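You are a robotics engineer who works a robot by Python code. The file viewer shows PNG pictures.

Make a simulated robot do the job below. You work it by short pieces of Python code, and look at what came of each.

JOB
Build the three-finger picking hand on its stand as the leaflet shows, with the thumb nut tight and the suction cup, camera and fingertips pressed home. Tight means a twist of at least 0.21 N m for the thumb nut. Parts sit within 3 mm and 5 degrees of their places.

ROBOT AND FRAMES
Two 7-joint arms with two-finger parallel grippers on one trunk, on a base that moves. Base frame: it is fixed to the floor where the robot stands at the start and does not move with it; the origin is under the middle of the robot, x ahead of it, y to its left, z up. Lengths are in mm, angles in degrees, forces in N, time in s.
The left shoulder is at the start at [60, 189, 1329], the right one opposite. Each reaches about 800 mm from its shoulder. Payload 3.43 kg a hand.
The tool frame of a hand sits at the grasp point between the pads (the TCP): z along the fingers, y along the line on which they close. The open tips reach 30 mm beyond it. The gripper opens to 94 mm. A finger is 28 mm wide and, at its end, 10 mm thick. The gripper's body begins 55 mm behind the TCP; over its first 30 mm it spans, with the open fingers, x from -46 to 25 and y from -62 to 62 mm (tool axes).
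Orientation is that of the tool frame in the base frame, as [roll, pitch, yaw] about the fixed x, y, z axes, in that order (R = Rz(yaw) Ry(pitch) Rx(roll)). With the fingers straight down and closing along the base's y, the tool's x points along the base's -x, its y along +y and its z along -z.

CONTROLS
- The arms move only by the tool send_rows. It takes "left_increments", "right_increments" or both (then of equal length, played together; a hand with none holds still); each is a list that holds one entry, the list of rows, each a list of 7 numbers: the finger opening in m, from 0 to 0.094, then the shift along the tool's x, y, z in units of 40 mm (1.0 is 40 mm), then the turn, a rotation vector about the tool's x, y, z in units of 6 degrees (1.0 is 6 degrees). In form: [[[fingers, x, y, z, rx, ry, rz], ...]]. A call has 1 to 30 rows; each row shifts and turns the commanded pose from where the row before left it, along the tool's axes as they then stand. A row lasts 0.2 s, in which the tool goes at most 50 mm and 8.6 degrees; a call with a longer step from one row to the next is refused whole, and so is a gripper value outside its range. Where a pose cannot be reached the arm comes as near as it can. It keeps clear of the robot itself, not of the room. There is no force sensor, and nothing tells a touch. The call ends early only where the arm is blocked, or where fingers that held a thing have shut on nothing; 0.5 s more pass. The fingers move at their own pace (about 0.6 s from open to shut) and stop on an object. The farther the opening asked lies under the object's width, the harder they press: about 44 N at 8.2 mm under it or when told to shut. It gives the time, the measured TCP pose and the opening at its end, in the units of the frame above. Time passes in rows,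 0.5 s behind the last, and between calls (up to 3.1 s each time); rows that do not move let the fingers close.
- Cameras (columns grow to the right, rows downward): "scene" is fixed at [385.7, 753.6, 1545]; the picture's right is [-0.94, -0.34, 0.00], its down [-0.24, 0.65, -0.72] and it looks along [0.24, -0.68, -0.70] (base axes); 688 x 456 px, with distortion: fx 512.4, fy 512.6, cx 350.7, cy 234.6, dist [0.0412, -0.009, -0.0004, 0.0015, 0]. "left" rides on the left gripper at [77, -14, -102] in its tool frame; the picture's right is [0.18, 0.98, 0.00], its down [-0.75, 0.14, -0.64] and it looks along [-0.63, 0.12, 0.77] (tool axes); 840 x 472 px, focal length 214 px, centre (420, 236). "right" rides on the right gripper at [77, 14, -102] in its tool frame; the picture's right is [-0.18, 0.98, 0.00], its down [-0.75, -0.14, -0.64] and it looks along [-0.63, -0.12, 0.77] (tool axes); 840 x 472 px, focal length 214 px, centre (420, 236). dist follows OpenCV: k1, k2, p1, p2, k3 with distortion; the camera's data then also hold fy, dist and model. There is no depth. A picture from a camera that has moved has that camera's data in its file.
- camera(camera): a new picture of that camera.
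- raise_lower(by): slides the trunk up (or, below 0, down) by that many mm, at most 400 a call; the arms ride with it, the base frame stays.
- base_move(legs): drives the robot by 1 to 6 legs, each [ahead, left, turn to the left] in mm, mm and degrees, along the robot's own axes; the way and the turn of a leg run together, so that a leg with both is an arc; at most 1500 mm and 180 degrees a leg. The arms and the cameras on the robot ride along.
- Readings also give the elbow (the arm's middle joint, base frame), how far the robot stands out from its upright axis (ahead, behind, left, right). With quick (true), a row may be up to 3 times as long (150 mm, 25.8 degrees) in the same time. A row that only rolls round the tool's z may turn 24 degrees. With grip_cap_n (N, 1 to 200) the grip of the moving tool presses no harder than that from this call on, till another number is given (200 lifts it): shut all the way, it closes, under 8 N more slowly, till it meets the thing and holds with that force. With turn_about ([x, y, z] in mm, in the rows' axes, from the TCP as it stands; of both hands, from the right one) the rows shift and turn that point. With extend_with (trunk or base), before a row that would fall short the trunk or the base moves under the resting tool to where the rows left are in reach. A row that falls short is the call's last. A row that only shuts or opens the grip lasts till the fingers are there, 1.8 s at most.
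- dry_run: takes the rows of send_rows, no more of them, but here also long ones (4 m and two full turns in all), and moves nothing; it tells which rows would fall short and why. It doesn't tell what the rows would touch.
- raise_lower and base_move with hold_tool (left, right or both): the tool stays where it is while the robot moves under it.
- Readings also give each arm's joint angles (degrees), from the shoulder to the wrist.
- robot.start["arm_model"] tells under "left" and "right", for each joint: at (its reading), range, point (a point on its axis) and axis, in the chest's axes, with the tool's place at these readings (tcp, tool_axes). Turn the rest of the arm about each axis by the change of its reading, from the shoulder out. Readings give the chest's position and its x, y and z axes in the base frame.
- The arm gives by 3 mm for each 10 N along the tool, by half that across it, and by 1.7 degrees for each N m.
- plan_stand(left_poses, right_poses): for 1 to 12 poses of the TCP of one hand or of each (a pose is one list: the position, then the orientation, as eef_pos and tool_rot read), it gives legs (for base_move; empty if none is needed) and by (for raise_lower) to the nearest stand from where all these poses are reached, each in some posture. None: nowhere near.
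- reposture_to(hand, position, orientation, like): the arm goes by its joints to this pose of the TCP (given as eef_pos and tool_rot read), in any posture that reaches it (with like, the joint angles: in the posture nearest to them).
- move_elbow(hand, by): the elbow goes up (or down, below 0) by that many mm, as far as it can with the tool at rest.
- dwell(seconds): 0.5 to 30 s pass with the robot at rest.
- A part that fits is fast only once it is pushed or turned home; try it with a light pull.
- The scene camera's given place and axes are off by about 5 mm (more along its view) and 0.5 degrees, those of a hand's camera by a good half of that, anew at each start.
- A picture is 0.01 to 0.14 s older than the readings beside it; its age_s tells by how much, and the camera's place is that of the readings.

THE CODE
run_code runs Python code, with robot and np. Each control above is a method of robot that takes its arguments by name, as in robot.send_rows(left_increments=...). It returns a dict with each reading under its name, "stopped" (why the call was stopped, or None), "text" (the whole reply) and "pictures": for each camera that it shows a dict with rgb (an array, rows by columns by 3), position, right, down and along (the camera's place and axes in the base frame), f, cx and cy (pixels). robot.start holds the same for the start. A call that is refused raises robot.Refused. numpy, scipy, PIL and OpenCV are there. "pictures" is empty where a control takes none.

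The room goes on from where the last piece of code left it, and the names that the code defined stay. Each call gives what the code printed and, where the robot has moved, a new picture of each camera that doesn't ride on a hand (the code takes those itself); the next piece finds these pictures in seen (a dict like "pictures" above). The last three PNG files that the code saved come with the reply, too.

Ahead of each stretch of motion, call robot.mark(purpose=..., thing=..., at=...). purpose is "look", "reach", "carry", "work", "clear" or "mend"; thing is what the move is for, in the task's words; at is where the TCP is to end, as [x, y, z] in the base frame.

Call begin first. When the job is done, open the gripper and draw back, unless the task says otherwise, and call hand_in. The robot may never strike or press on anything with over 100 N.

Request:
begin()

```text
The code runs in /workdir/runs/start0.
t: 0.0
left_eef_pos: [386.5, 149.9, 1127.9]
left_tool_rot: [179.9, 0.0, 179.9]
left_gripper_width: 94.1
left_joint angles: [-6.9, 19.5, 24.4, 112.9, 0.0, 23.2, 7.0]
left_elbow: [248.3, 167.3, 1566.9]
right_eef_pos: [374.3, -178.1, 1138.7]
right_tool_rot: [180.0, 0.0, -180.0]
right_gripper_width: 94.4
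right_joint angles: [-2.1, 18.6, 20.4, 118.7, 0.0, 22.4, 2.1]
right_elbow: [235.0, -183.2, 1581.5]
trunk travel left (down, up): [-901.0, 89.0]
robot x, y, heading: [0.6, 3.8, 0.1]
stands out: [432.0, 230.0, 262.0, 257.0]
chest position: [1.6, -0.4, 1328.5]
chest axes: [[1.0, 0.0, -0.0015], [0.0, 1.0, 0.0001], [0.0015, -0.0001, 1.0]]
at 0 s; pictures: scene
```

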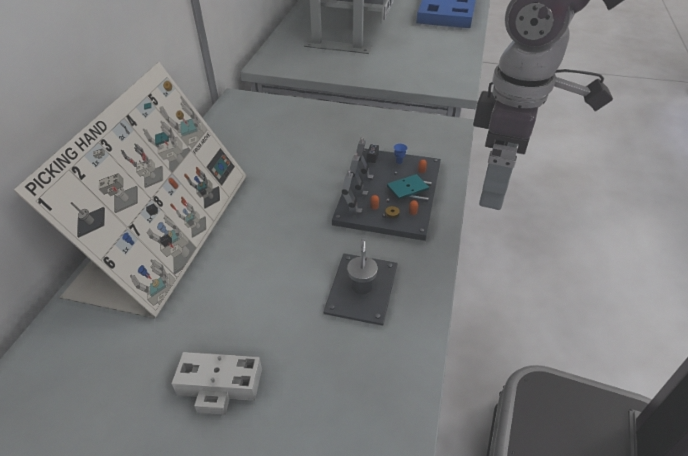

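```python
from PIL import Image
import cv2, json
print(robot.start.keys())
print(robot.start['arm_model'])
P={}
for c in ['scene','left','right']:
    r=robot.camera(camera=c)
    p=r['pictures'][c]
    P[c]=p
    print(c,{k:v for k,v in p.items() if k!='rgb'})
    im=Image.fromarray(p['rgb'])
    im.resize((im.width*2,im.height*2),Image.LANCZOS).save(c+'.png')
print(r['text'])
```

```text
dict_keys(['stopped', 'text', 't', 'left_eef_pos', 'left_tool_rot', 'left_gripper_width', 'left_joint angles', 'left_elbow', 'right_eef_pos', 'right_tool_rot', 'right_gripper_width', 'right_joint angles', 'right_elbow', 'trunk travel left (down, up)', 'robot x, y, heading', 'stands out', 'chest position', 'chest axes', 'pictures', 'arm_model'])
{'left': {'at': [-6.94, 19.53, 24.38, 112.86, -0.02, 23.2, 6.96], 'range': [[-129.0, 129.0], [-18.0, 155.0], [-26.0, 95.0], [2.0, 147.0], [-164.0, 164.0], [-115.0, 55.0], [-172.0, 172.0]], 'point': [[58.2, 188.9, -99.5], [58.0, 188.9, 0.5], [110.5, 182.5, 150.2], [244.5, 166.2, 240.7], [310.1, 158.2, 174.9], [382.4, 149.4, 6.0], [382.5, 149.4, -64.0]], 'axis': [[-0.0015, 0.0001, 1.0], [0.1209, 0.9927, 0.0001], [0.1209, 0.9927, 0.0001], [0.1209, 0.9927, 0.0001], [-0.3929, 0.0478, 0.9183], [0.1212, 0.9926, 0.0002], [-0.002, 0.0, 1.0]], 'slides': [False, False, False, False, False, False, False], 'tcp': [382.8, 149.4, -199.0], 'tool_axes': [[-1.0, 0.0001, -0.002], [0.0001, 1.0, 0.0], [0.002, 0.0, -1.0]]}, 'right': {'at': [-2.14, 18.56, 20.35, 118.7, -0.01, 22.36, 2.15], 'range': [[-129.0, 129.0], [-18.0, 155.0], [-26.0, 95.0], [2.0, 147.0], [-164.0, 164.0], [-115.0, 55.0], [-172.0, 172.0]], 'point': [[58.2, -188.7, -99.5], [58.0, -188.7, 0.5], [108.3, -186.8, 151.1], [234.8, -182.1, 253.0], [299.9, -179.7, 186.3], [370.1, -177.1, 16.3], [370.3, -177.1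, -53.7]], 'axis': [[0.0015, -0.0001, -1.0], [-0.0373, 0.9993, -0.0001], [-0.0373, 0.9993, -0.0001], [-0.0373, 0.9993, -0.0001], [0.382, 0.0141, -0.9241], [-0.0375, 0.9993, -0.0002], [0.0019, -0.0001, -1.0]], 'slides': [False, False, False, False, False, False, False], 'tcp': [370.5, -177.1, -188.7], 'tool_axes': [[-1.0, 0.0, -0.0019], [0.0, 1.0, -0.0001], [0.0019, -0.0001, -1.0]]}}
scene {'position': array([ 385.7,  753.6, 1545. ]), 'right': array([-0.9404, -0.3402,  0.    ]), 'down': array([-0.2368,  0.6547, -0.7178]), 'along': array([ 0.2442, -0.675 , -0.6962]), 'f': 512.4, 'cx': 350.7, 'cy': 234.6, 'fy': 512.6, 'dist': array([ 0.0412, -0.009 , -0.0004,  0.0015,  0.    ]), 'model': 'radial', 'age_s': 0.033}
left {'position': array([ 309. ,  134.5, 1232.2]), 'right': array([-1.838e-01,  9.829e-01,  2.000e-04]), 'down': array([0.7537, 0.1408, 0.6419]), 'along': array([ 0.6309,  0.1182, -0.7668]), 'f': 214.0, 'cx': 420.0, 'cy': 236.0, 'age_s': 0.047}
right {'position': array([ 296.3, -162.1, 1240.2]), 'right': array([1.841e-01, 9.829e-01, 7.000e-04]), 'down': array([ 0.7537, -0.1416,  0.6417]), 'along': array([ 0.631 , -0.1176, -0.7669]), 'f': 214.0, 'cx': 420.0, 'cy': 236.0, 'age_s': 0.047}
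taken
at 0 s; pictures: scene.png, left.png, right.png
```

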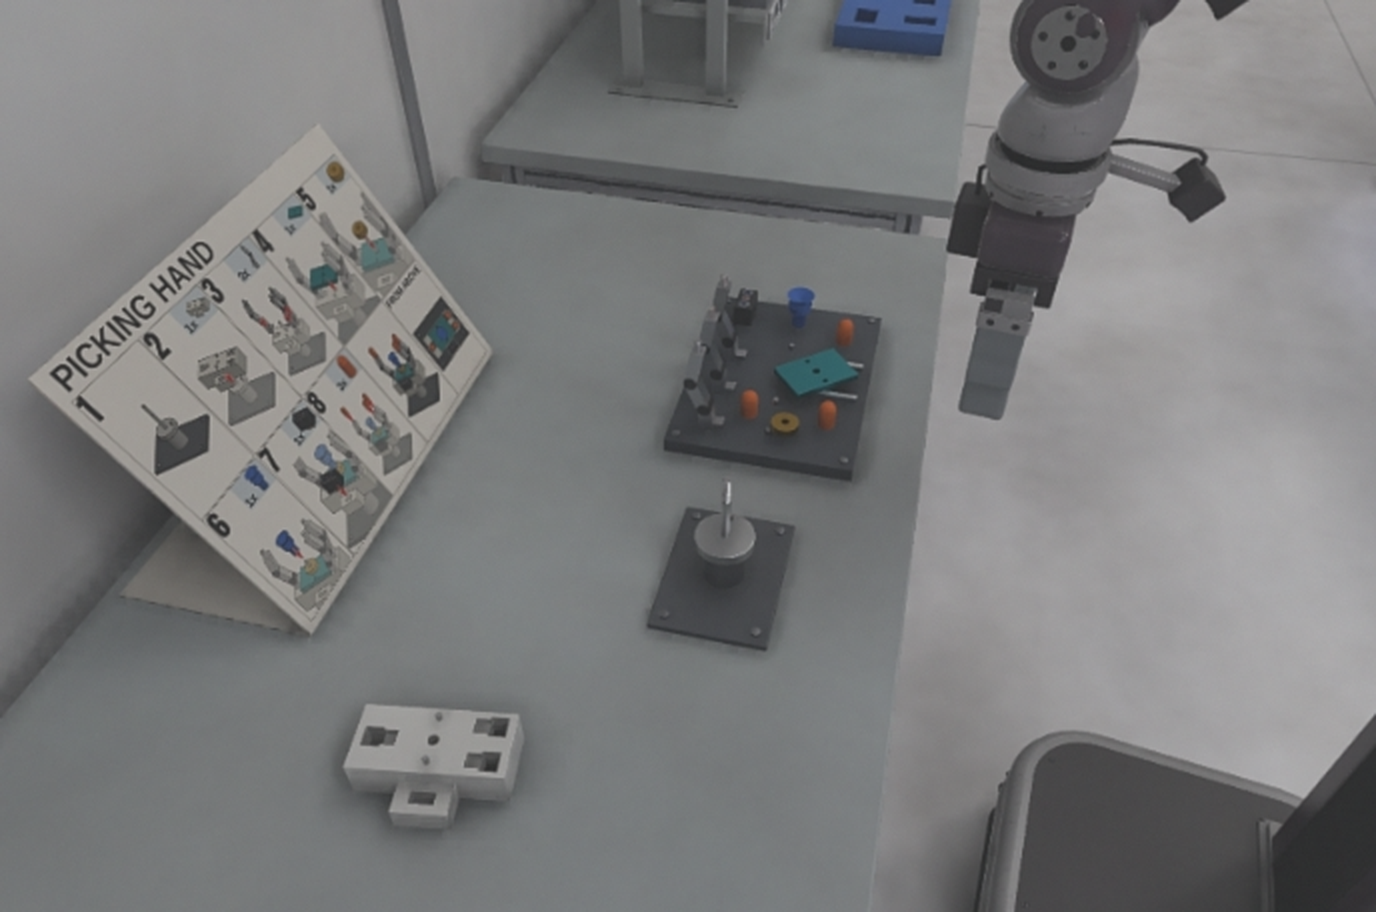

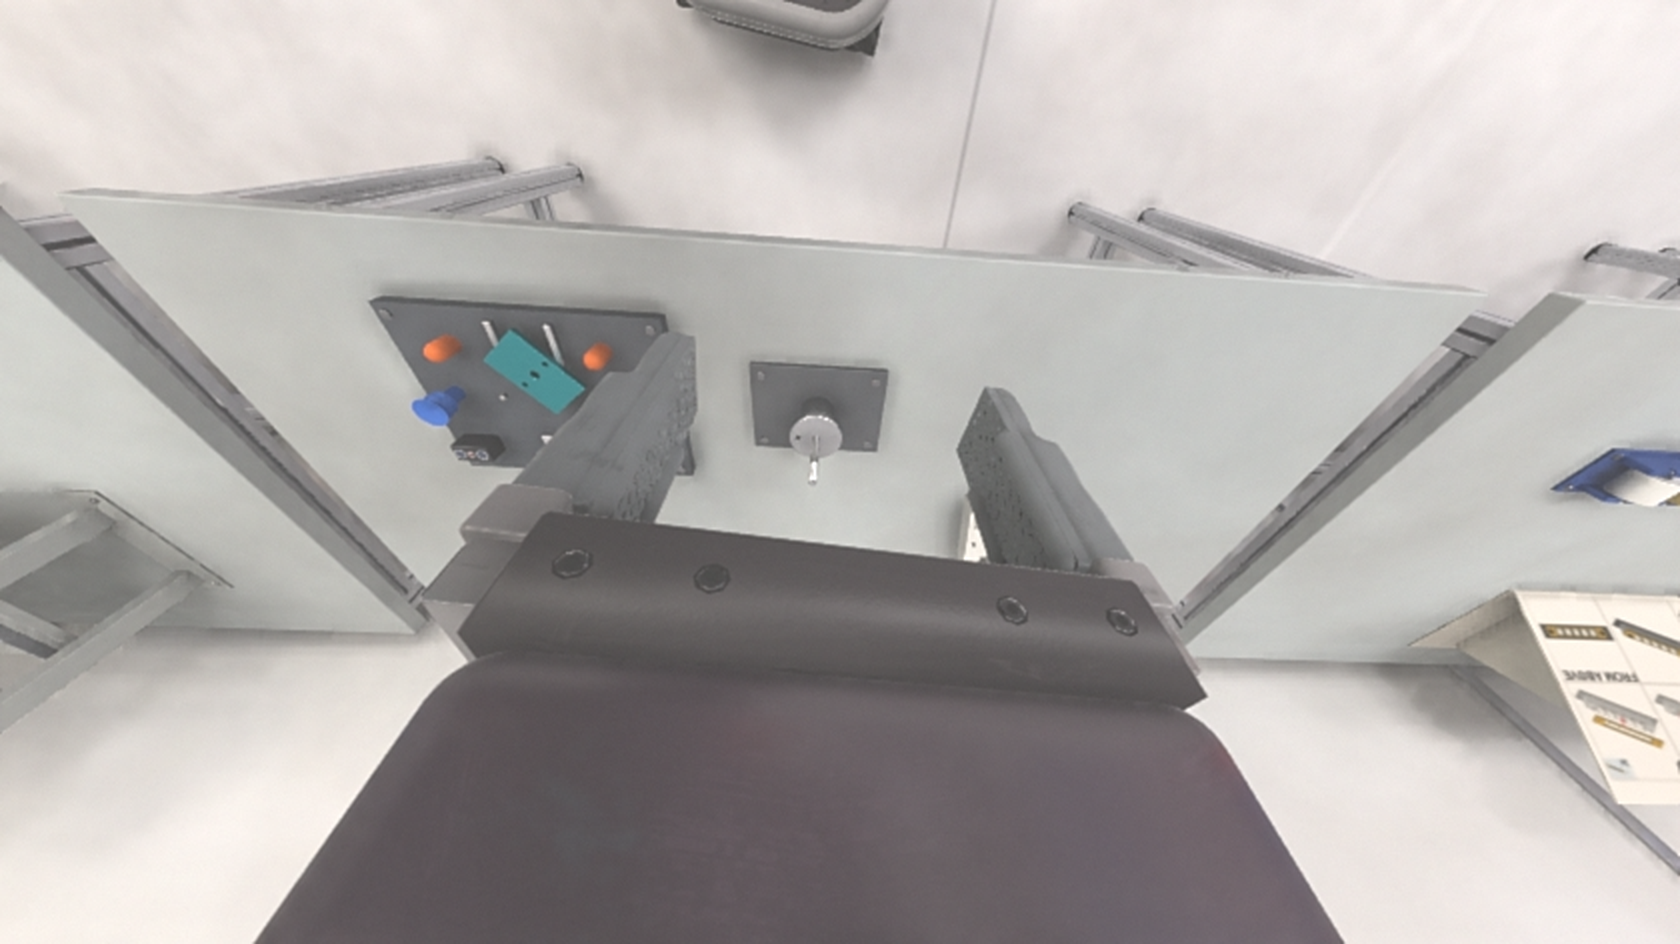

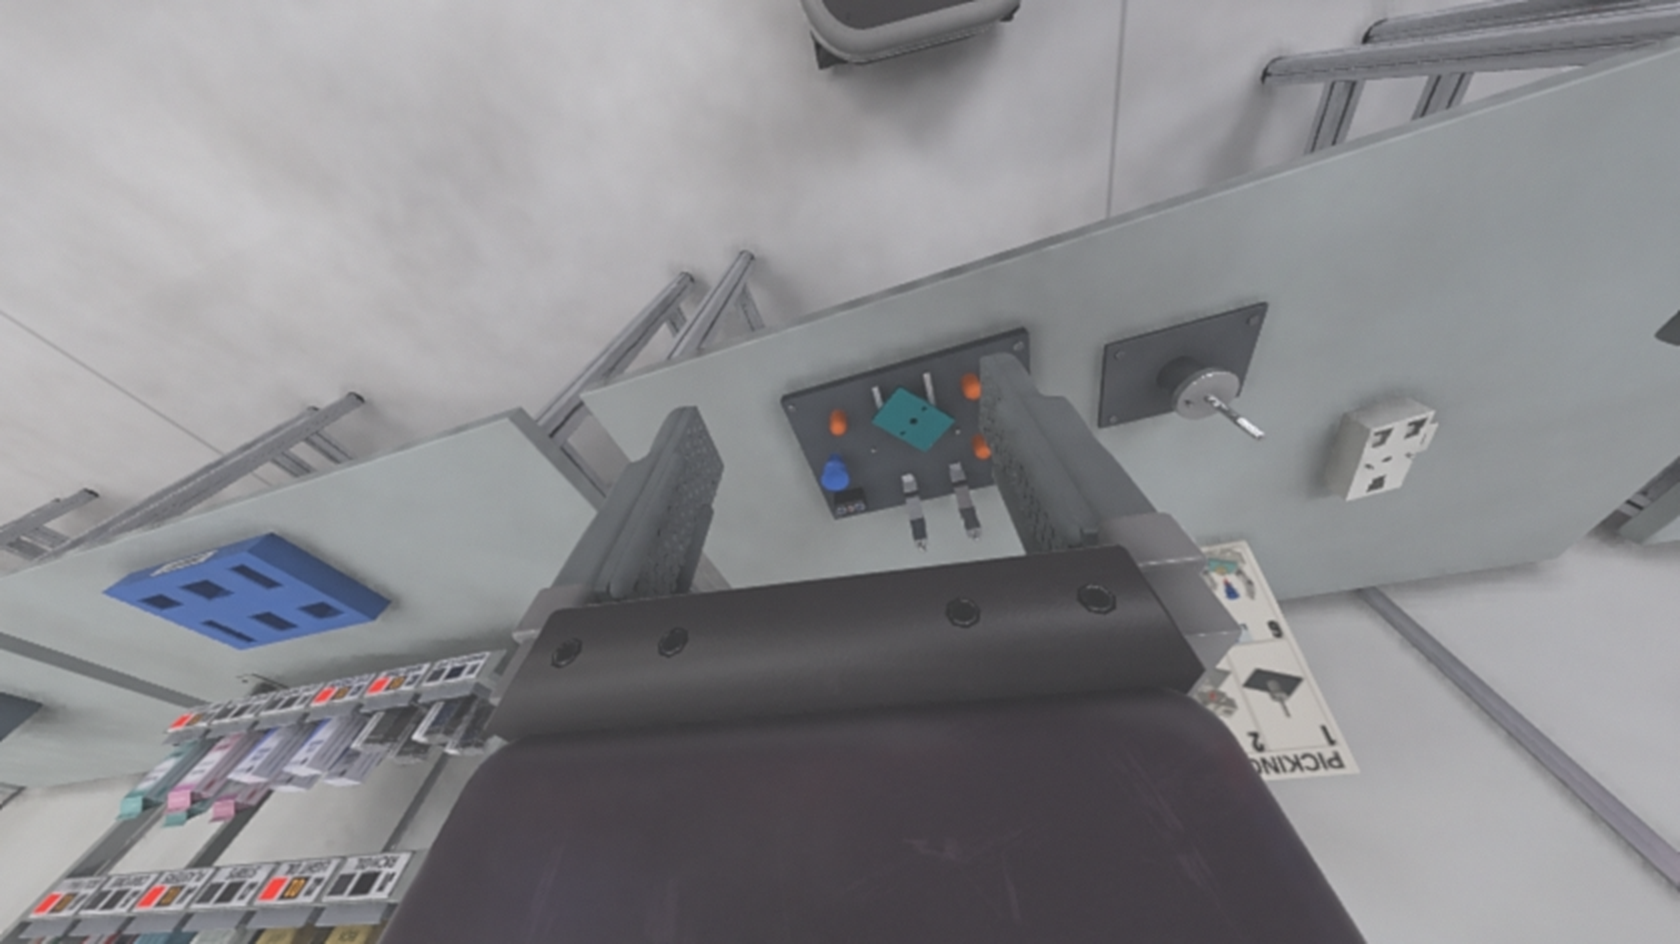

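```python
def grab(c,n=1):
    acc=None
    for i in range(n):
        p=robot.camera(camera=c)['pictures'][c]
        a=p['rgb'].astype(np.float32)
        acc=a if acc is None else acc+a
    p=dict(p); p['rgb']=(acc/n)
    return p
def crop(p,x0,y0,x1,y1,s,name,gain=1.0,grid=None):
    a=np.clip(p['rgb'][y0:y1,x0:x1].astype(np.float32)*gain,0,255)
    b=cv2.resize(a,None,fx=s,fy=s,interpolation=cv2.INTER_CUBIC)
    b=np.clip(b,0,255).astype(np.uint8).copy()
    if grid:
        for x in range((x0//grid+1)*grid,x1,grid):
            X=int((x-x0+0.5)*s); cv2.line(b,(X,0),(X,8),(255,255,0),1); cv2.putText(b,str(x),(X-12,20),0,0.4,(255,255,0),1)
        for y in range((y0//grid+1)*grid,y1,grid):
            Y=int((y-y0+0.5)*s); cv2.line(b,(0,Y),(8,Y),(255,255,0),1); cv2.putText(b,str(y),(10,Y+4),0,0.4,(255,255,0),1)
    if name: Image.fromarray(b).save(name)
    return b
S0=grab('scene',16); L0=grab('left',8); R0=grab('right',8)
src=np.float32([[15.5,189.5],[159.5,62],[246,176],[155.5,317]])
W,H=1500,1100
M=cv2.getPerspectiveTransform(src,np.float32([[0,0],[W,0],[W,H],[0,H]]))
w=cv2.warpPerspective(S0['rgb'],M,(W,H),flags=cv2.INTER_CUBIC)
Image.fromarray(np.clip(w*1.5,0,255).astype(np.uint8)).save('leaf.png')
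crop(S0,320,125,450,250,9,'tray.png',1.6,10)
crop(S0,160,230,410,425,5,'palm.png',1.5,10)
```

```text
at 0 s; pictures: leaf.png, tray.png, palm.png
```

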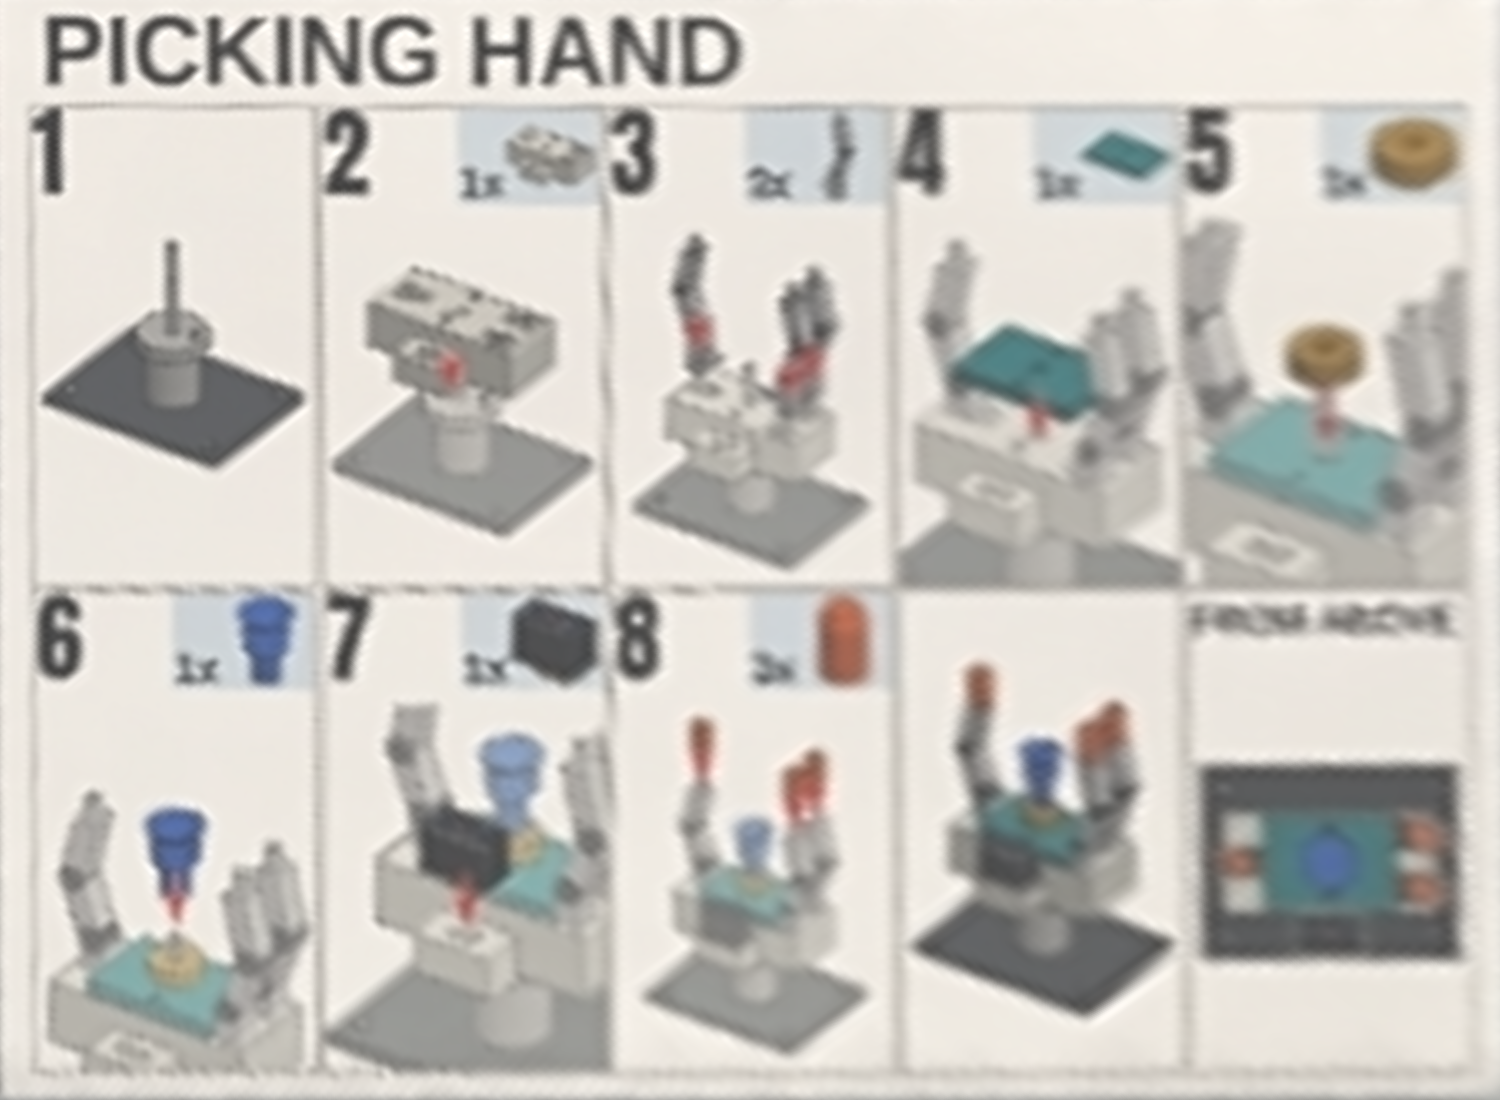

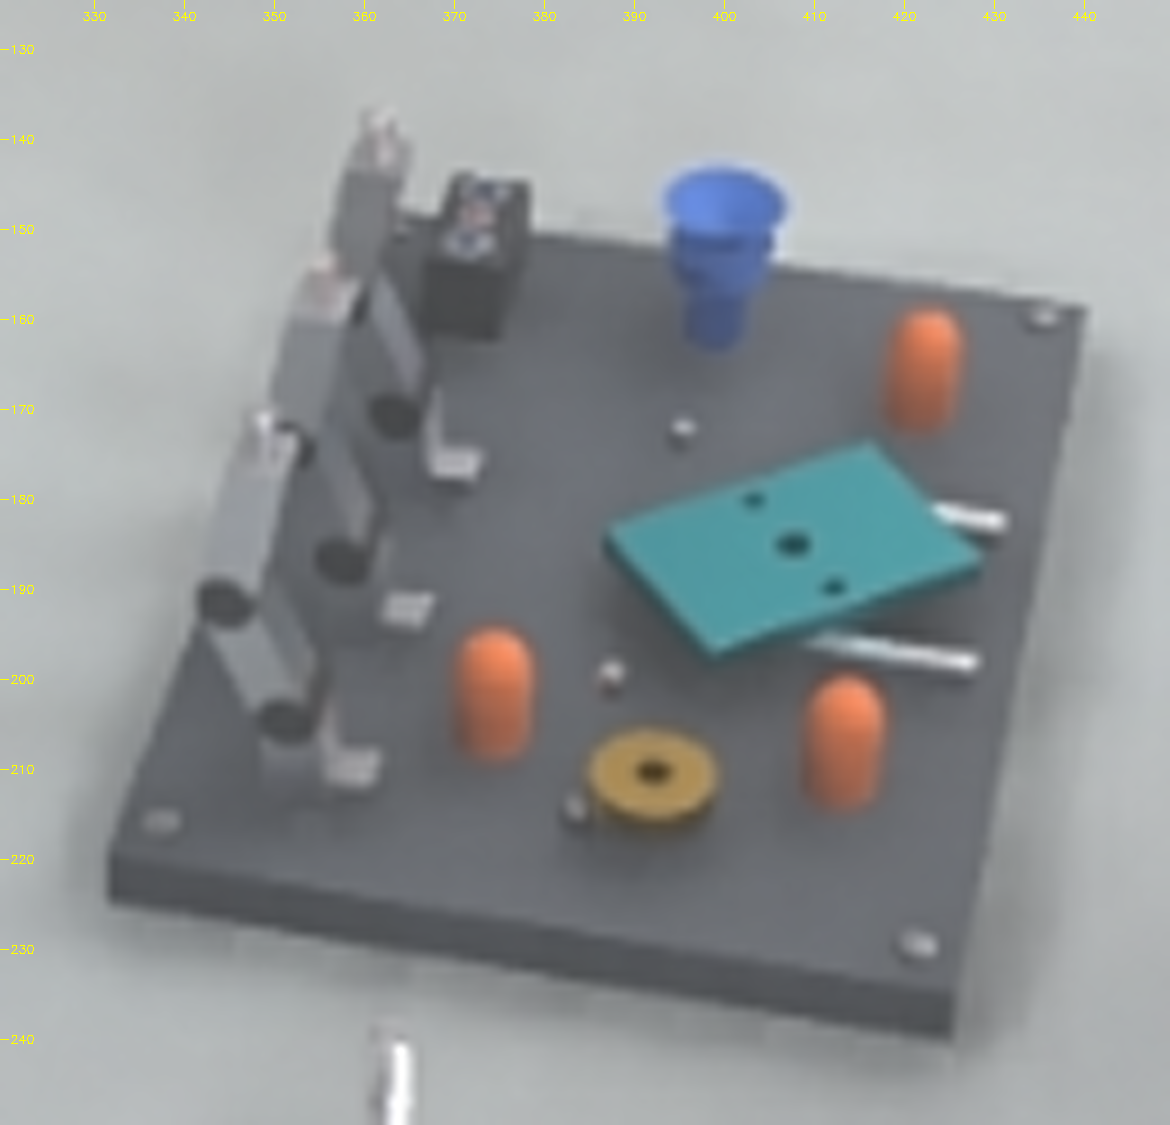

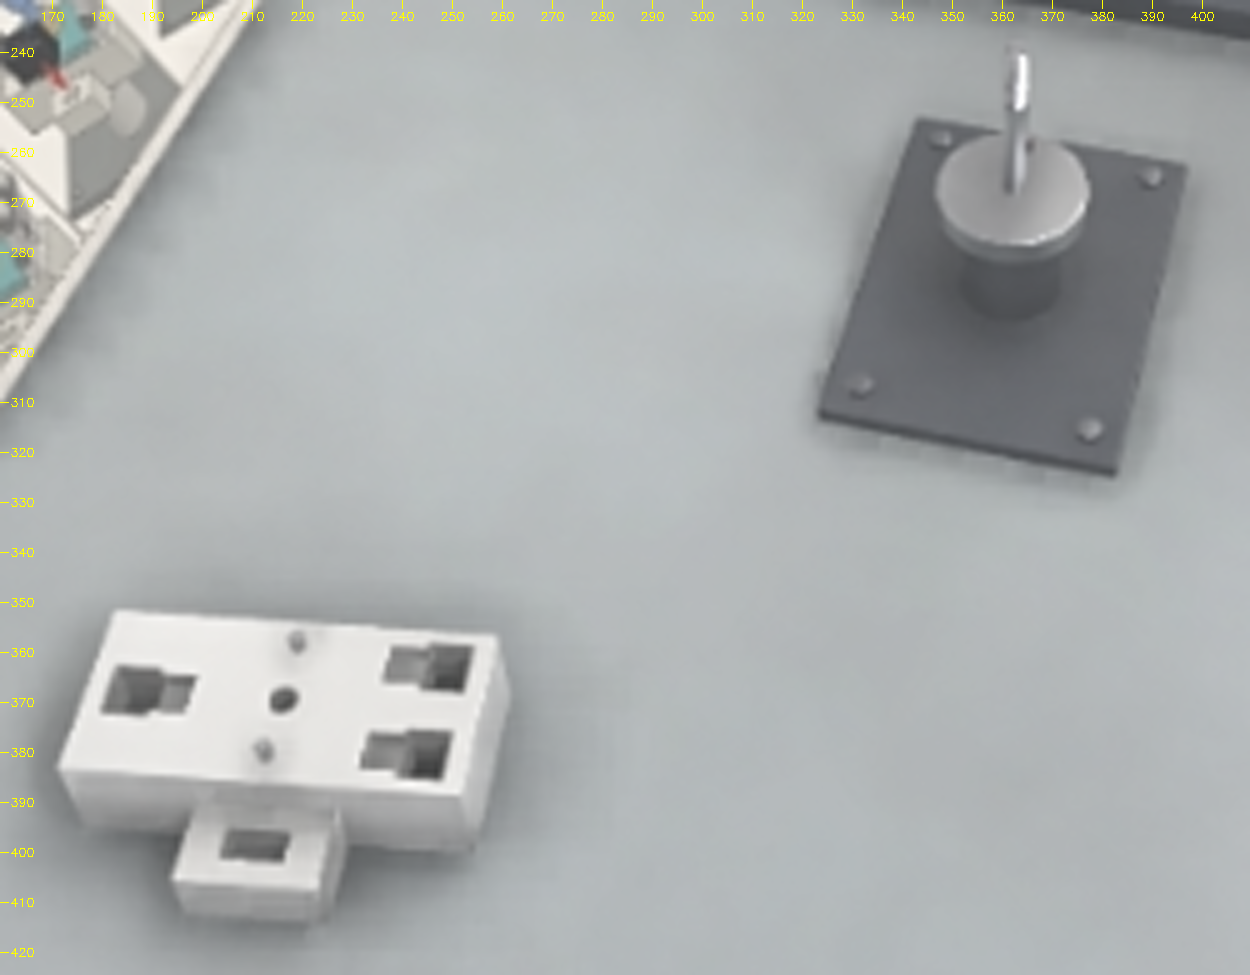

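```python
crop(L0,175,135,455,255,6,'a.png',1.0,10)
crop(R0,380,150,530,290,8,'b.png',1.3,10)
crop(R0,535,140,730,260,8,'c.png',1.3,10)
```

```text
at 0 s; pictures: a.png, b.png, c.png
```

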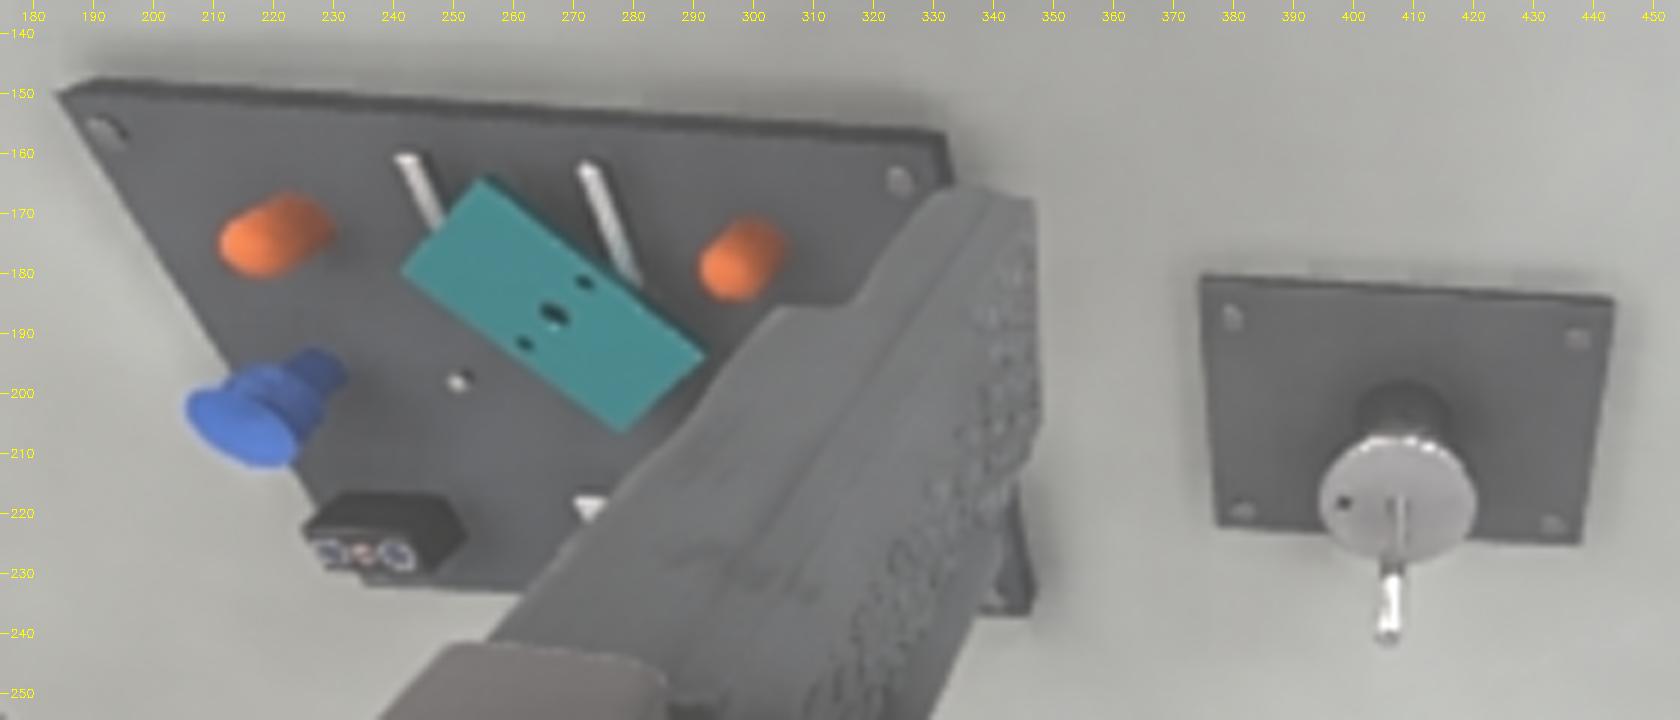

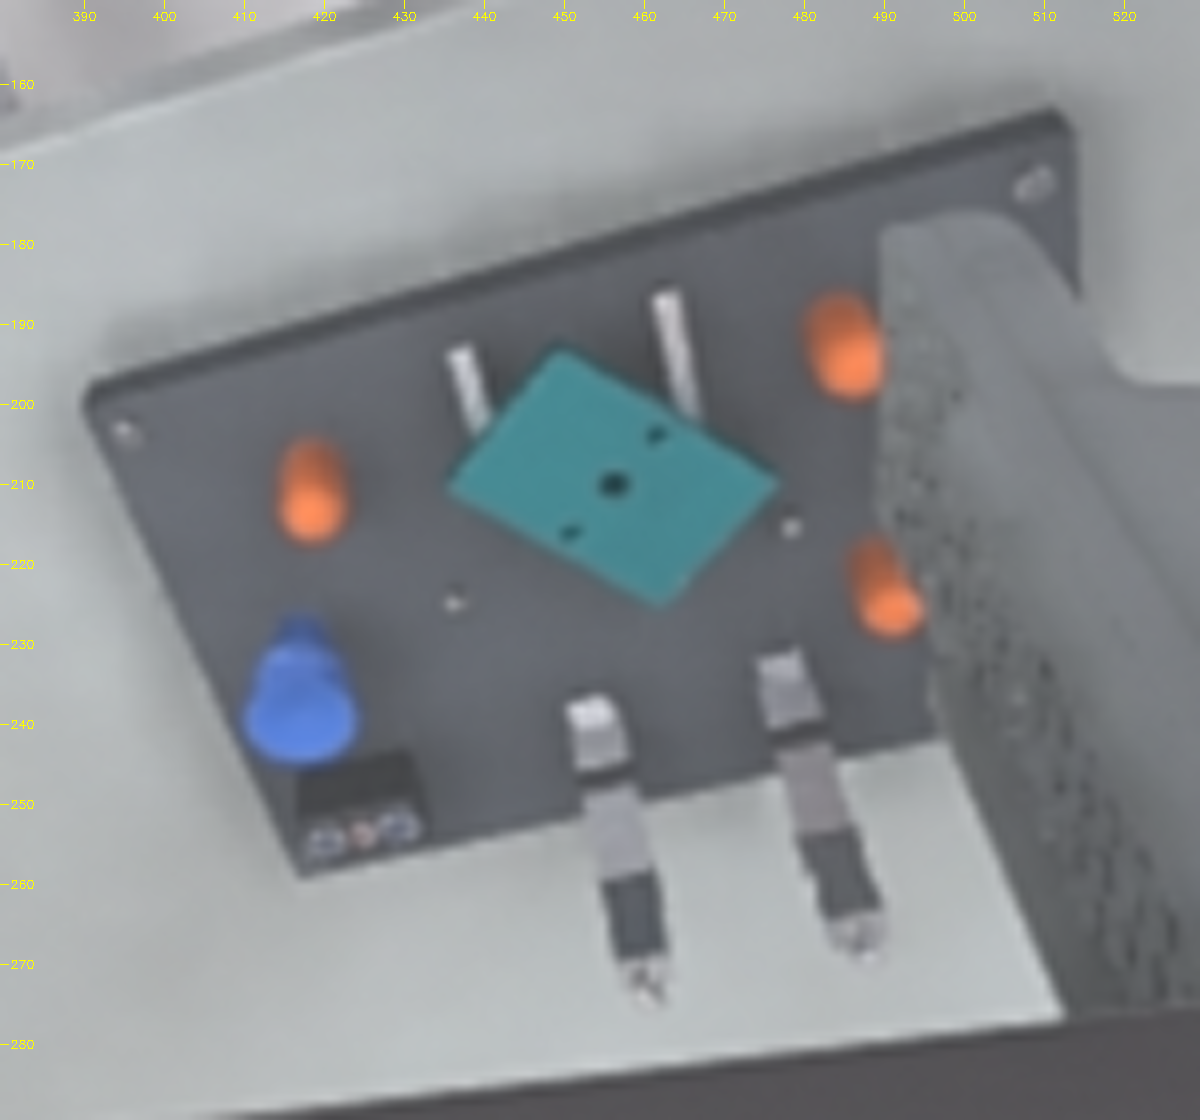

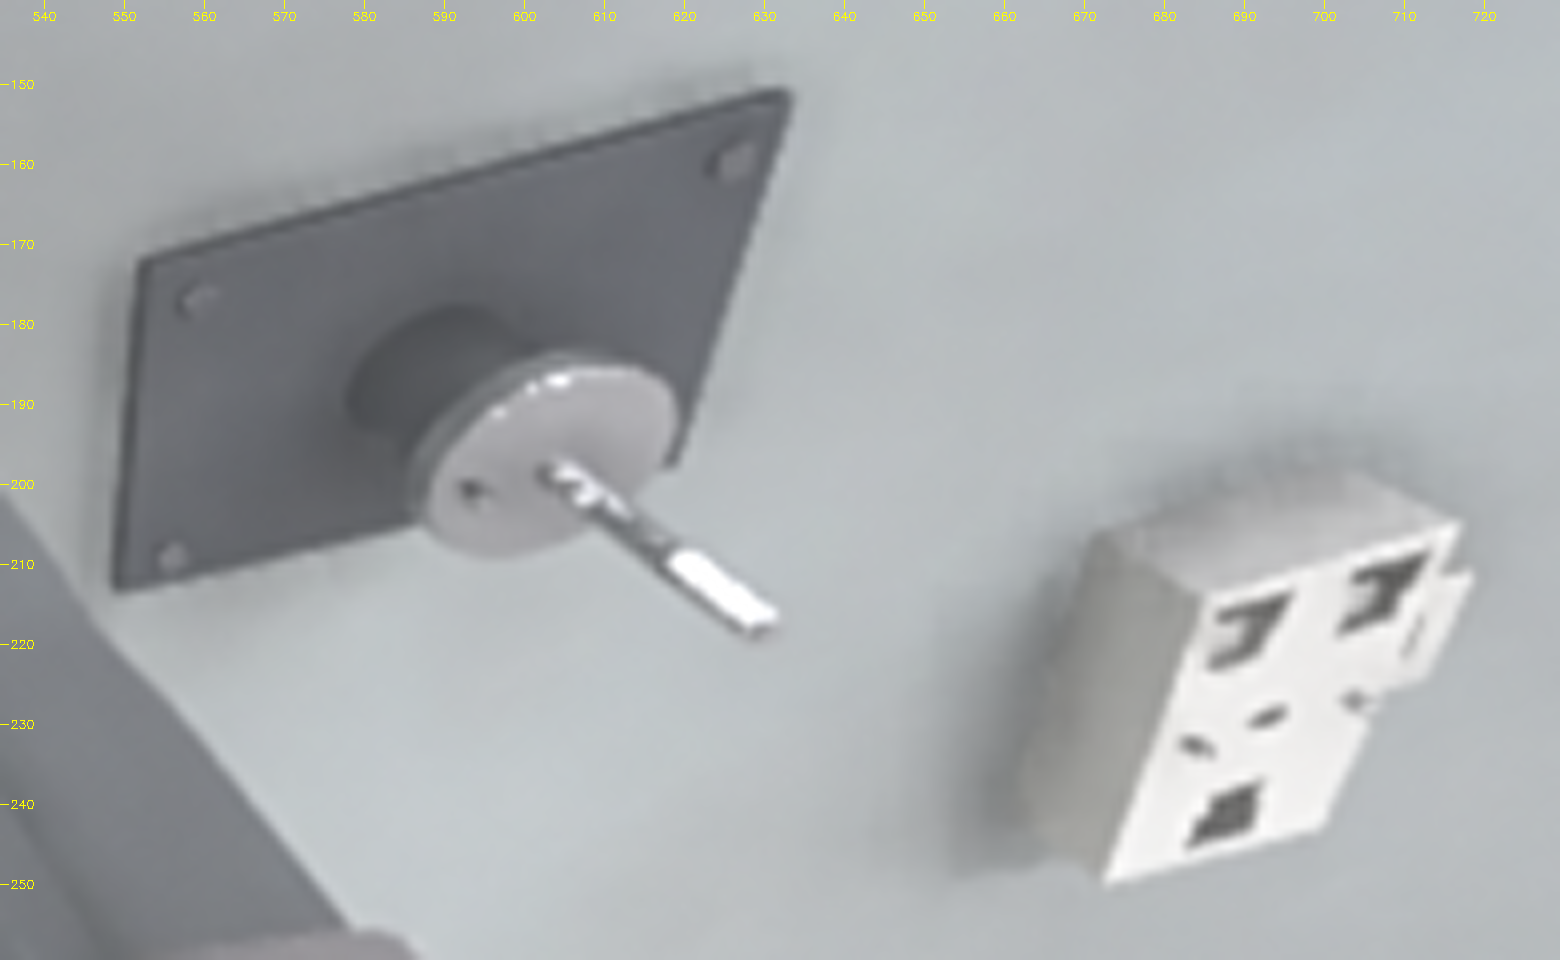

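```python
from scipy.spatial.transform import Rotation as Rot
from scipy.optimize import least_squares
np.set_printoptions(precision=2,suppress=True,linewidth=160)
def Rof(rpy): return Rot.from_euler('xyz',rpy,degrees=True).as_matrix()
def rpyof(R): return Rot.from_matrix(R).as_euler('xyz',degrees=True)
CAL={'scene':np.zeros(6),'left':np.zeros(6),'right':np.zeros(6)}  # in camera axes: dpos(mm), rotvec(deg)
V={}
def addview(name,cam,p):
    p=dict(p); p['cam']=cam; p['name']=name; V[name]=p; return p
addview('S0','scene',S0);addview('L0','left',L0);addview('R0','right',R0)
VOFF={}
def campose(v,cal=None,off=None):
    if isinstance(v,str): v=V[v]
    c=(cal or CAL)[v['cam']]
    if 'R0_' not in v:
        R=np.array([v['right'],v['down'],v['along']]).T
        U,_,Vt=np.linalg.svd(R); v['R0_']=U@Vt
    R=v['R0_']
    o=(VOFF if off is None else off).get(v.get('name'))
    if o is not None: c=c+o
    return np.array(v['position'])+R@c[:3], R@Rot.from_rotvec(np.radians(c[3:])).as_matrix()
def intr(v):
    if v['cam']=='scene': return np.array([[v['f'],0,v['cx']],[0,v['fy'],v['cy']],[0,0,1.]]),np.array(v['dist'],float)
    return np.array([[v['f'],0,v['cx']-.5],[0,v['f'],v['cy']-.5],[0,0,1.]]),np.zeros(5)
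def proj(v,X,cal=None,off=None,pose=None):
    if isinstance(v,str): v=V[v]
    C,R=pose if pose is not None else campose(v,cal,off); K,d=intr(v)
    X=np.asarray(X,float); Y=(X.reshape(-1,3)-C)@R
    x=Y[:,0]/Y[:,2]; y=Y[:,1]/Y[:,2]; r2=x*x+y*y
    k=1+d[0]*r2+d[1]*r2*r2
    xd=x*k+2*d[2]*x*y+d[3]*(r2+2*x*x); yd=y*k+d[2]*(r2+2*y*y)+2*d[3]*x*y
    return np.stack([K[0,0]*xd+K[0,2],K[1,1]*yd+K[1,2]],-1).reshape(X.shape[:-1]+(2,))
def ray(v,uv):
    if isinstance(v,str): v=V[v]
    C,R=campose(v); K,d=intr(v)
    n=cv2.undistortPoints(np.array([[uv]],float),K,d)[0,0]
    D=R@np.array([n[0],n[1],1]); return C,D/np.linalg.norm(D)
def onz(v,uv,z):
    C,D=ray(v,uv); return C+D*(z-C[2])/D[2]
def tri(obs):
    A=np.zeros((3,3));b=np.zeros(3)
    for v,uv in obs.items():
        C,D=ray(v,uv); M=np.eye(3)-np.outer(D,D); A+=M;b+=M@C
    X=np.linalg.solve(A,b)
    f=lambda X: np.concatenate([proj(v,X)-np.array(uv) for v,uv in obs.items()])
    s=least_squares(f,X); return s.x,s.fun
OBS={}
def ob(view,x0,y0,s,**pts):
    for k,(X,Y) in pts.items(): OBS.setdefault(k,{})[view]=(X/s+x0-.5,Y/s+y0-.5)
ob('S0',320,125,9,Tpp=(110,858),Tmp=(955,992),Tmm=(1086,308),cA=(982,561),cB=(716,654),cC=(608,531),cD=(872,441),h1=(834,587),h0=(793,544),h2=(754,499),p1=(683,428),p2=(611,671),cup=(725,203),camtop=(478,215),f1=(380,118),f2=(324,266))
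ob('S0',160,230,5,Bpm=(918,118),Bmm=(1187,165),Bmp=(1116,468),Bpp=(819,410),rod=(1018,52),PA=(115,610),PB=(497,635),PC=(461,795),PD=(59,768),P0=(283,699))
ob('L0',175,135,6,Tmm=(57,95),Tpp=(1031,615),Tpm=(362,584),cA=(481,178),cB=(705,356),cC=(622,432),cD=(401,270),h1=(585,282),h0=(554,314),h2=(525,344),p1=(457,382),Bmm=(1199,279),Bmp=(1615,302),Bpp=(1582,544),Bpm=(1217,526),rod=(1388,636),cup=(241,429),camtop=(364,554))
ob('R0',380,150,8,Tmm=(82,402),Tmp=(1075,128),Tpm=(300,879),cA=(560,347),cB=(780,483),cC=(662,607),cD=(446,489),h1=(656,434),h0=(614,484),h2=(570,532),p1=(453,603),p2=(791,527),cup=(300,720),camtop=(363,833),f1=(648,993),f2=(862,950))
ob('R0',535,140,8,Bmm=(142,265),Bmp=(794,95),Bpp=(676,466),Bpm=(116,593),rod=(762,625),PB=(1205,597),PC=(1461,521),PD=(1324,828),PA=(1103,884),P0=(1268,717))
PT={}
def bundle(extra=None,verbose=True,sig=0.35):
    names=[k for k in OBS if len(OBS[k])>=2]
    views=sorted({v for k in names for v in OBS[k]})
    hv=[v for v in views if V[v]['cam']!='scene']
    x0=np.concatenate([CAL['scene'],CAL['left'],CAL['right']]+[np.zeros(6*len(hv))]+[tri(OBS[k])[0] for k in names])
    n0=18+6*len(hv)
    idx={v:[i for i,k in enumerate(names) if v in OBS[k]] for v in views}
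    uvs={v:np.array([OBS[names[i]][v] for i in idx[v]]) for v in views}
    def f(x):
        cal={'scene':x[:6],'left':x[6:12],'right':x[12:18]}
        off={v:x[18+6*i:24+6*i] for i,v in enumerate(hv)}
        X=x[n0:].reshape(-1,3)
        r=[((proj(v,X[idx[v]],cal,off)-uvs[v])/sig).ravel() for v in views]
        r.append(x[:6]/np.array([4,4,7,.4,.4,.4])); r.append(x[6:18]/np.tile([2,2,3,.25,.25,.25],2))
        r.append(x[18:n0]/np.tile([.3,.3,.3,.06,.06,.06],len(hv)))
        if extra: r.append(np.array(extra(dict(zip(names,X)))))
        return np.concatenate(r)
    s=least_squares(f,x0,loss='soft_l1',f_scale=2.0)
    x=s.x
    CAL.update({'scene':x[:6],'left':x[6:12],'right':x[12:18]})
    VOFF.update({v:x[18+6*i:24+6*i] for i,v in enumerate(hv)})
    PT.update(dict(zip(names,x[n0:].reshape(-1,3))))
    sd=np.sqrt(np.diag(np.linalg.inv(s.jac.T@s.jac)))
    print(CAL); print('sd',sd[:18])
    if verbose:
        for i,k in enumerate(names): print(k,PT[k],'sd',sd[n0+3*i:n0+3*i+3],{v:tuple(np.round(proj(v,PT[k])-uv,1).tolist()) for v,uv in OBS[k].items()})
def ex(P):
    r=[]
    for g in (['Tpp','Tmp','Tmm','Tpm'],['Bpp','Bmp','Bmm','Bpm'],['cA','cB','cC','cD','h0','h1','h2'],['PA','PB','PC','PD','P0']):
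        z=np.array([P[k][2] for k in g]); r+=list((z-z.mean())/0.2)
    return r
bundle(ex)
```

```text
{'scene': array([ 1.75, -2.14, -2.01, -0.07,  0.08, -0.45]), 'left': array([ 0.42,  0.62,  3.41, -0.12, -0.02,  0.06]), 'right': array([-0.44, -0.56, -1.47,  0.2 , -0.18, -0.16])}
sd [3.27 3.11 5.31 0.16 0.18 0.19 1.67 1.64 2.48 0.19 0.18 0.16 1.87 1.68 2.33 0.18 0.19 0.15]
Tpp [690.98  17.97 817.7 ] sd [3.65 2.18 3.75] {'S0': (0.0, -0.1), 'L0': (0.1, 0.0)}
Tmp [494.38  -7.29 817.7 ] sd [2.58 1.91 3.74] {'S0': (0.1, 0.0), 'R0': (0.0, 0.1)}
Tmm [ 526.39 -275.43  817.7 ] sd [2.96 3.03 3.76] {'S0': (0.1, 0.0), 'L0': (-0.0, -0.3), 'R0': (0.1, 0.6)}
cA [ 523.06 -141.7   833.73] sd [2.75 2.24 3.61] {'S0': (0.3, -0.2), 'L0': (0.1, 0.2), 'R0': (0.0, 0.0)}
cB [575.83 -84.77 833.76] sd [2.98 2.1  3.61] {'S0': (-0.4, -0.3), 'L0': (-0.1, -0.1), 'R0': (0.2, -0.4)}
cC [ 613.78 -120.16  833.78] sd [3.21 2.26 3.61] {'S0': (-0.3, -0.1), 'L0': (-0.1, -0.1), 'R0': (0.0, -0.3)}
cD [ 561.26 -177.53  833.77] sd [2.97 2.44 3.61] {'S0': (-0.1, 0.2), 'L0': (-0.2, 0.2), 'R0': (0.0, -0.2)}
h1 [ 554.53 -118.48  833.76] sd [2.88 2.18 3.61] {'S0': (0.1, 0.0), 'L0': (0.0, 0.1), 'R0': (-0.0, 0.0)}
h0 [ 568.61 -131.36  833.77] sd [2.97 2.25 3.61] {'S0': (0.1, -0.1), 'L0': (0.2, 0.0), 'R0': (-0.2, -0.0)}
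h2 [ 582.63 -144.68  833.77] sd [3.05 2.32 3.61] {'S0': (-0.0, 0.1), 'L0': (-0.0, 0.0), 'R0': (-0.0, -0.0)}
p1 [ 611.26 -181.56  821.91] sd [3.31 2.6  3.89] {'S0': (-0.1, 0.1), 'L0': (-0.1, -0.1), 'R0': (0.1, 0.1)}
p2 [599.4  -80.38 824.1 ] sd [3.12 2.19 3.74] {'S0': (-0.0, -0.0), 'R0': (0.0, -0.1)}
cup [ 617.   -230.03  859.08] sd [3.37 2.83 3.71] {'S0': (-0.0, -0.1), 'L0': (0.0, 0.0), 'R0': (-0.0, -0.1)}
camtop [ 681.1  -221.95  844.58] sd [3.76 2.88 3.82] {'S0': (0.0, 0.1), 'L0': (-0.0, -0.0), 'R0': (-0.0, 0.1)}
f1 [ 682.02 -141.66  923.57] sd [3.51 2.37 3.22] {'S0': (0.2, 0.3), 'R0': (-0.1, 0.4)}
f2 [675.08 -82.05 922.33] sd [3.39 2.17 3.15] {'S0': (0.1, 0.1), 'R0': (-0.0, 0.2)}
Bpm [637.75  91.08 807.33] sd [3.24 2.09 3.67] {'S0': (0.0, -0.0), 'L0': (-0.0, -0.0), 'R0': (0.1, 0.0)}
Bmm [529.78  77.98 807.31] sd [2.68 1.94 3.67] {'S0': (-0.0, 0.0), 'L0': (-0.3, 0.0), 'R0': (0.3, 0.0)}
Bmp [512.07 226.05 807.35] sd [2.62 2.27 3.67] {'S0': (0.1, 0.1), 'L0': (0.1, 0.3), 'R0': (-0.2, -0.2)}
Bpp [619.92 239.31 807.36] sd [3.14 2.42 3.67] {'S0': (-0.2, 0.1), 'L0': (-0.3, 0.1), 'R0': (0.1, -0.3)}
rod [574.84 159.45 930.63] sd [2.69 2.01 2.95] {'S0': (-0.0, -0.3), 'L0': (0.4, -0.3), 'R0': (-0.1, 0.1)}
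PA [792.37 410.59 835.57] sd [4.32 3.33 3.82] {'S0': (-0.0, -0.1), 'R0': (0.1, 0.0)}
PB [673.03 376.92 835.59] sd [3.49 3.02 3.81] {'S0': (0.1, 0.1), 'R0': (0.0, 0.2)}
PC [657.34 430.44 835.59] sd [3.45 3.26 3.82] {'S0': (0.1, 0.0), 'R0': (0.0, 0.1)}
PD [776.66 464.28 835.61] sd [4.27 3.58 3.83] {'S0': (-0.1, -0.0), 'R0': (-0.0, -0.2)}
P0 [724.82 420.54 835.61] sd [3.86 3.29 3.82] {'S0': (0.1, 0.1), 'R0': (-0.1, 0.2)}
Tpm [ 724.27 -252.77  817.74] sd [4.19 3.18 3.76] {'L0': (0.3, 0.1), 'R0': (-0.4, -0.2)}
at 0 s; pictures: none, as the robot has not moved
```

```python
crop(S0,460,40,625,220,6,'a.png',1.5,10)
for uv in [(436,455),(473,120)]: print('edge',onz('S0',uv,801))
for uv in [(492,430),(503,385),(530,367),(640,400)]: print('base',onz('S0',uv,250),onz('S0',uv,0))
Lp=[[722,432,835,180,0,196],[575,159,980,180,0,276.8],[575,159,895,180,0,276.8]]
Rp=[[682,-142,920,180,0,186.8],[668,-22,920,180,0,186.8],[570,205,1040,180,0,276.8],[580,115,1040,180,0,96.8],[681,-222,850,180,0,186.8],[540,-40,850,180,0,186.8],[575,159,930,180,0,186.8],[570,205,1080,180,0,186.8]]
print(robot.plan_stand(left_poses=Lp,right_poses=Rp)['text'])
print(robot.plan_stand(right_poses=Rp)['text'])
```

```text
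edge [371.84 415.12 801.  ]
edge [ 487.34 -503.46  801.  ]
base [241.55  51.61 250.  ] [214.1  -83.48   0.  ]
base [232.73 -88.57 250.  ] [ 203.58 -250.66    0.  ]
base [ 168.82 -173.22  250.  ] [ 127.36 -351.61    0.  ]
base [-117.39 -174.95  250.  ] [-213.98 -353.68   -0.  ]
legs: [[300.0, 150.0, 0.0]]
by: 0.0
legs: [[225.0, 150.0, 0.0]]
by: -100.0
at 0 s; pictures: scene, a.png
```

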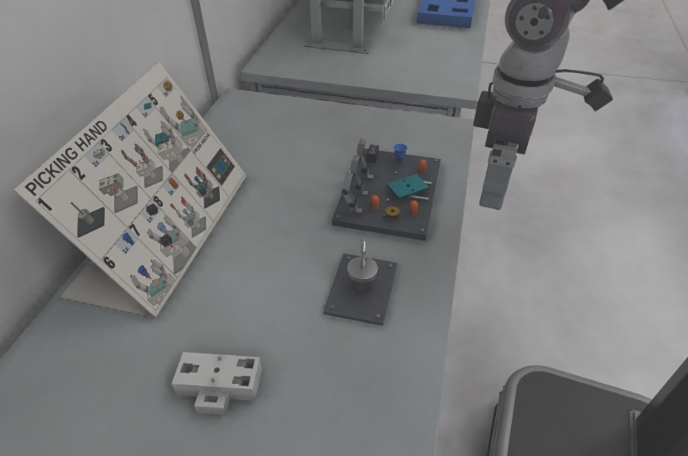

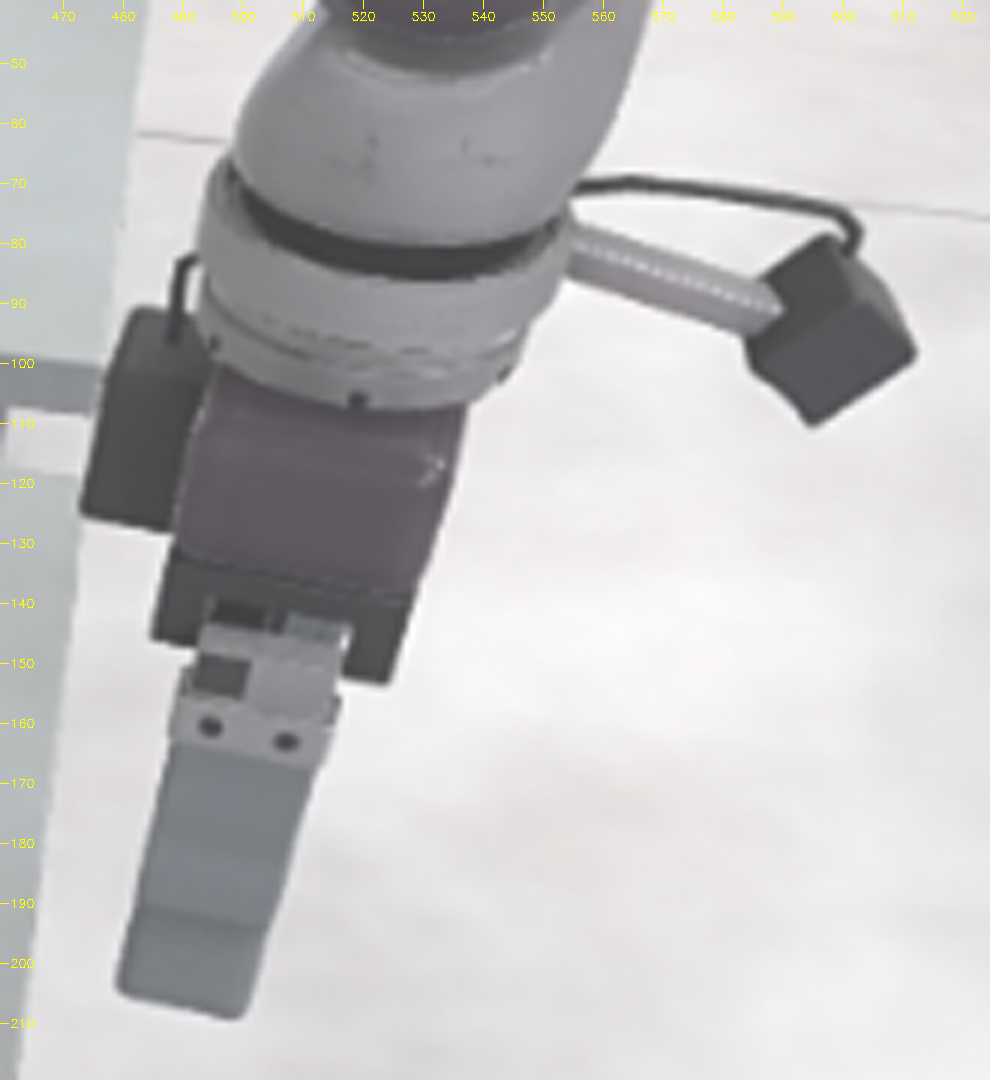

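```python
LOG=[]
def rec(r):
    global LAST
    LAST=r; LOG.append({k:v for k,v in r.items() if k!='pictures'}); return r
robot.mark(purpose='reach',thing='palm',at=[636,250,1128])
r=rec(robot.base_move(legs=[[250,100,0]]))
print(r['text'])
for n,c in (('L1','left'),('R1','right')):
    p=addview(n,c,grab(c,6)); print(p['position'],p['right'],p['along'])
    crop(p,0,0,840,472,2,c+'.png')
```

```text
t: 2.6
left_eef_pos: [635.2, 249.8, 1128.0]
left_tool_rot: [179.9, 0.0, 179.9]
left_gripper_width: 94.1
left_joint angles: [-6.9, 19.5, 24.4, 112.9, 0.0, 23.2, 6.9]
left_elbow: [495.4, 270.5, 1568.7]
right_eef_pos: [623.0, -76.2, 1138.2]
right_tool_rot: [180.0, 0.0, -180.0]
right_gripper_width: 94.4
right_joint angles: [-2.2, 18.5, 20.4, 118.7, 0.0, 22.4, 2.2]
right_elbow: [487.1, -83.5, 1580.7]
trunk travel left (down, up): [-901.0, 89.0]
robot x, y, heading: [251.2, 100.2, 0.1]
stands out: [432.0, 251.0, 262.0, 261.0]
chest position: [252.6, 101.0, 1328.6]
chest axes: [[1.0, -0.0001, -0.0015], [0.0001, 1.0, 0.0], [0.0015, 0.0, 1.0]]
[ 557.6  235.6 1231.5] [-0.18  0.98  0.  ] [ 0.63  0.12 -0.77]
[ 545.6  -60.2 1239.2] [0.18 0.98 0.  ] [ 0.63 -0.12 -0.77]
at 3 s; pictures: scene, left.png, right.png
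```

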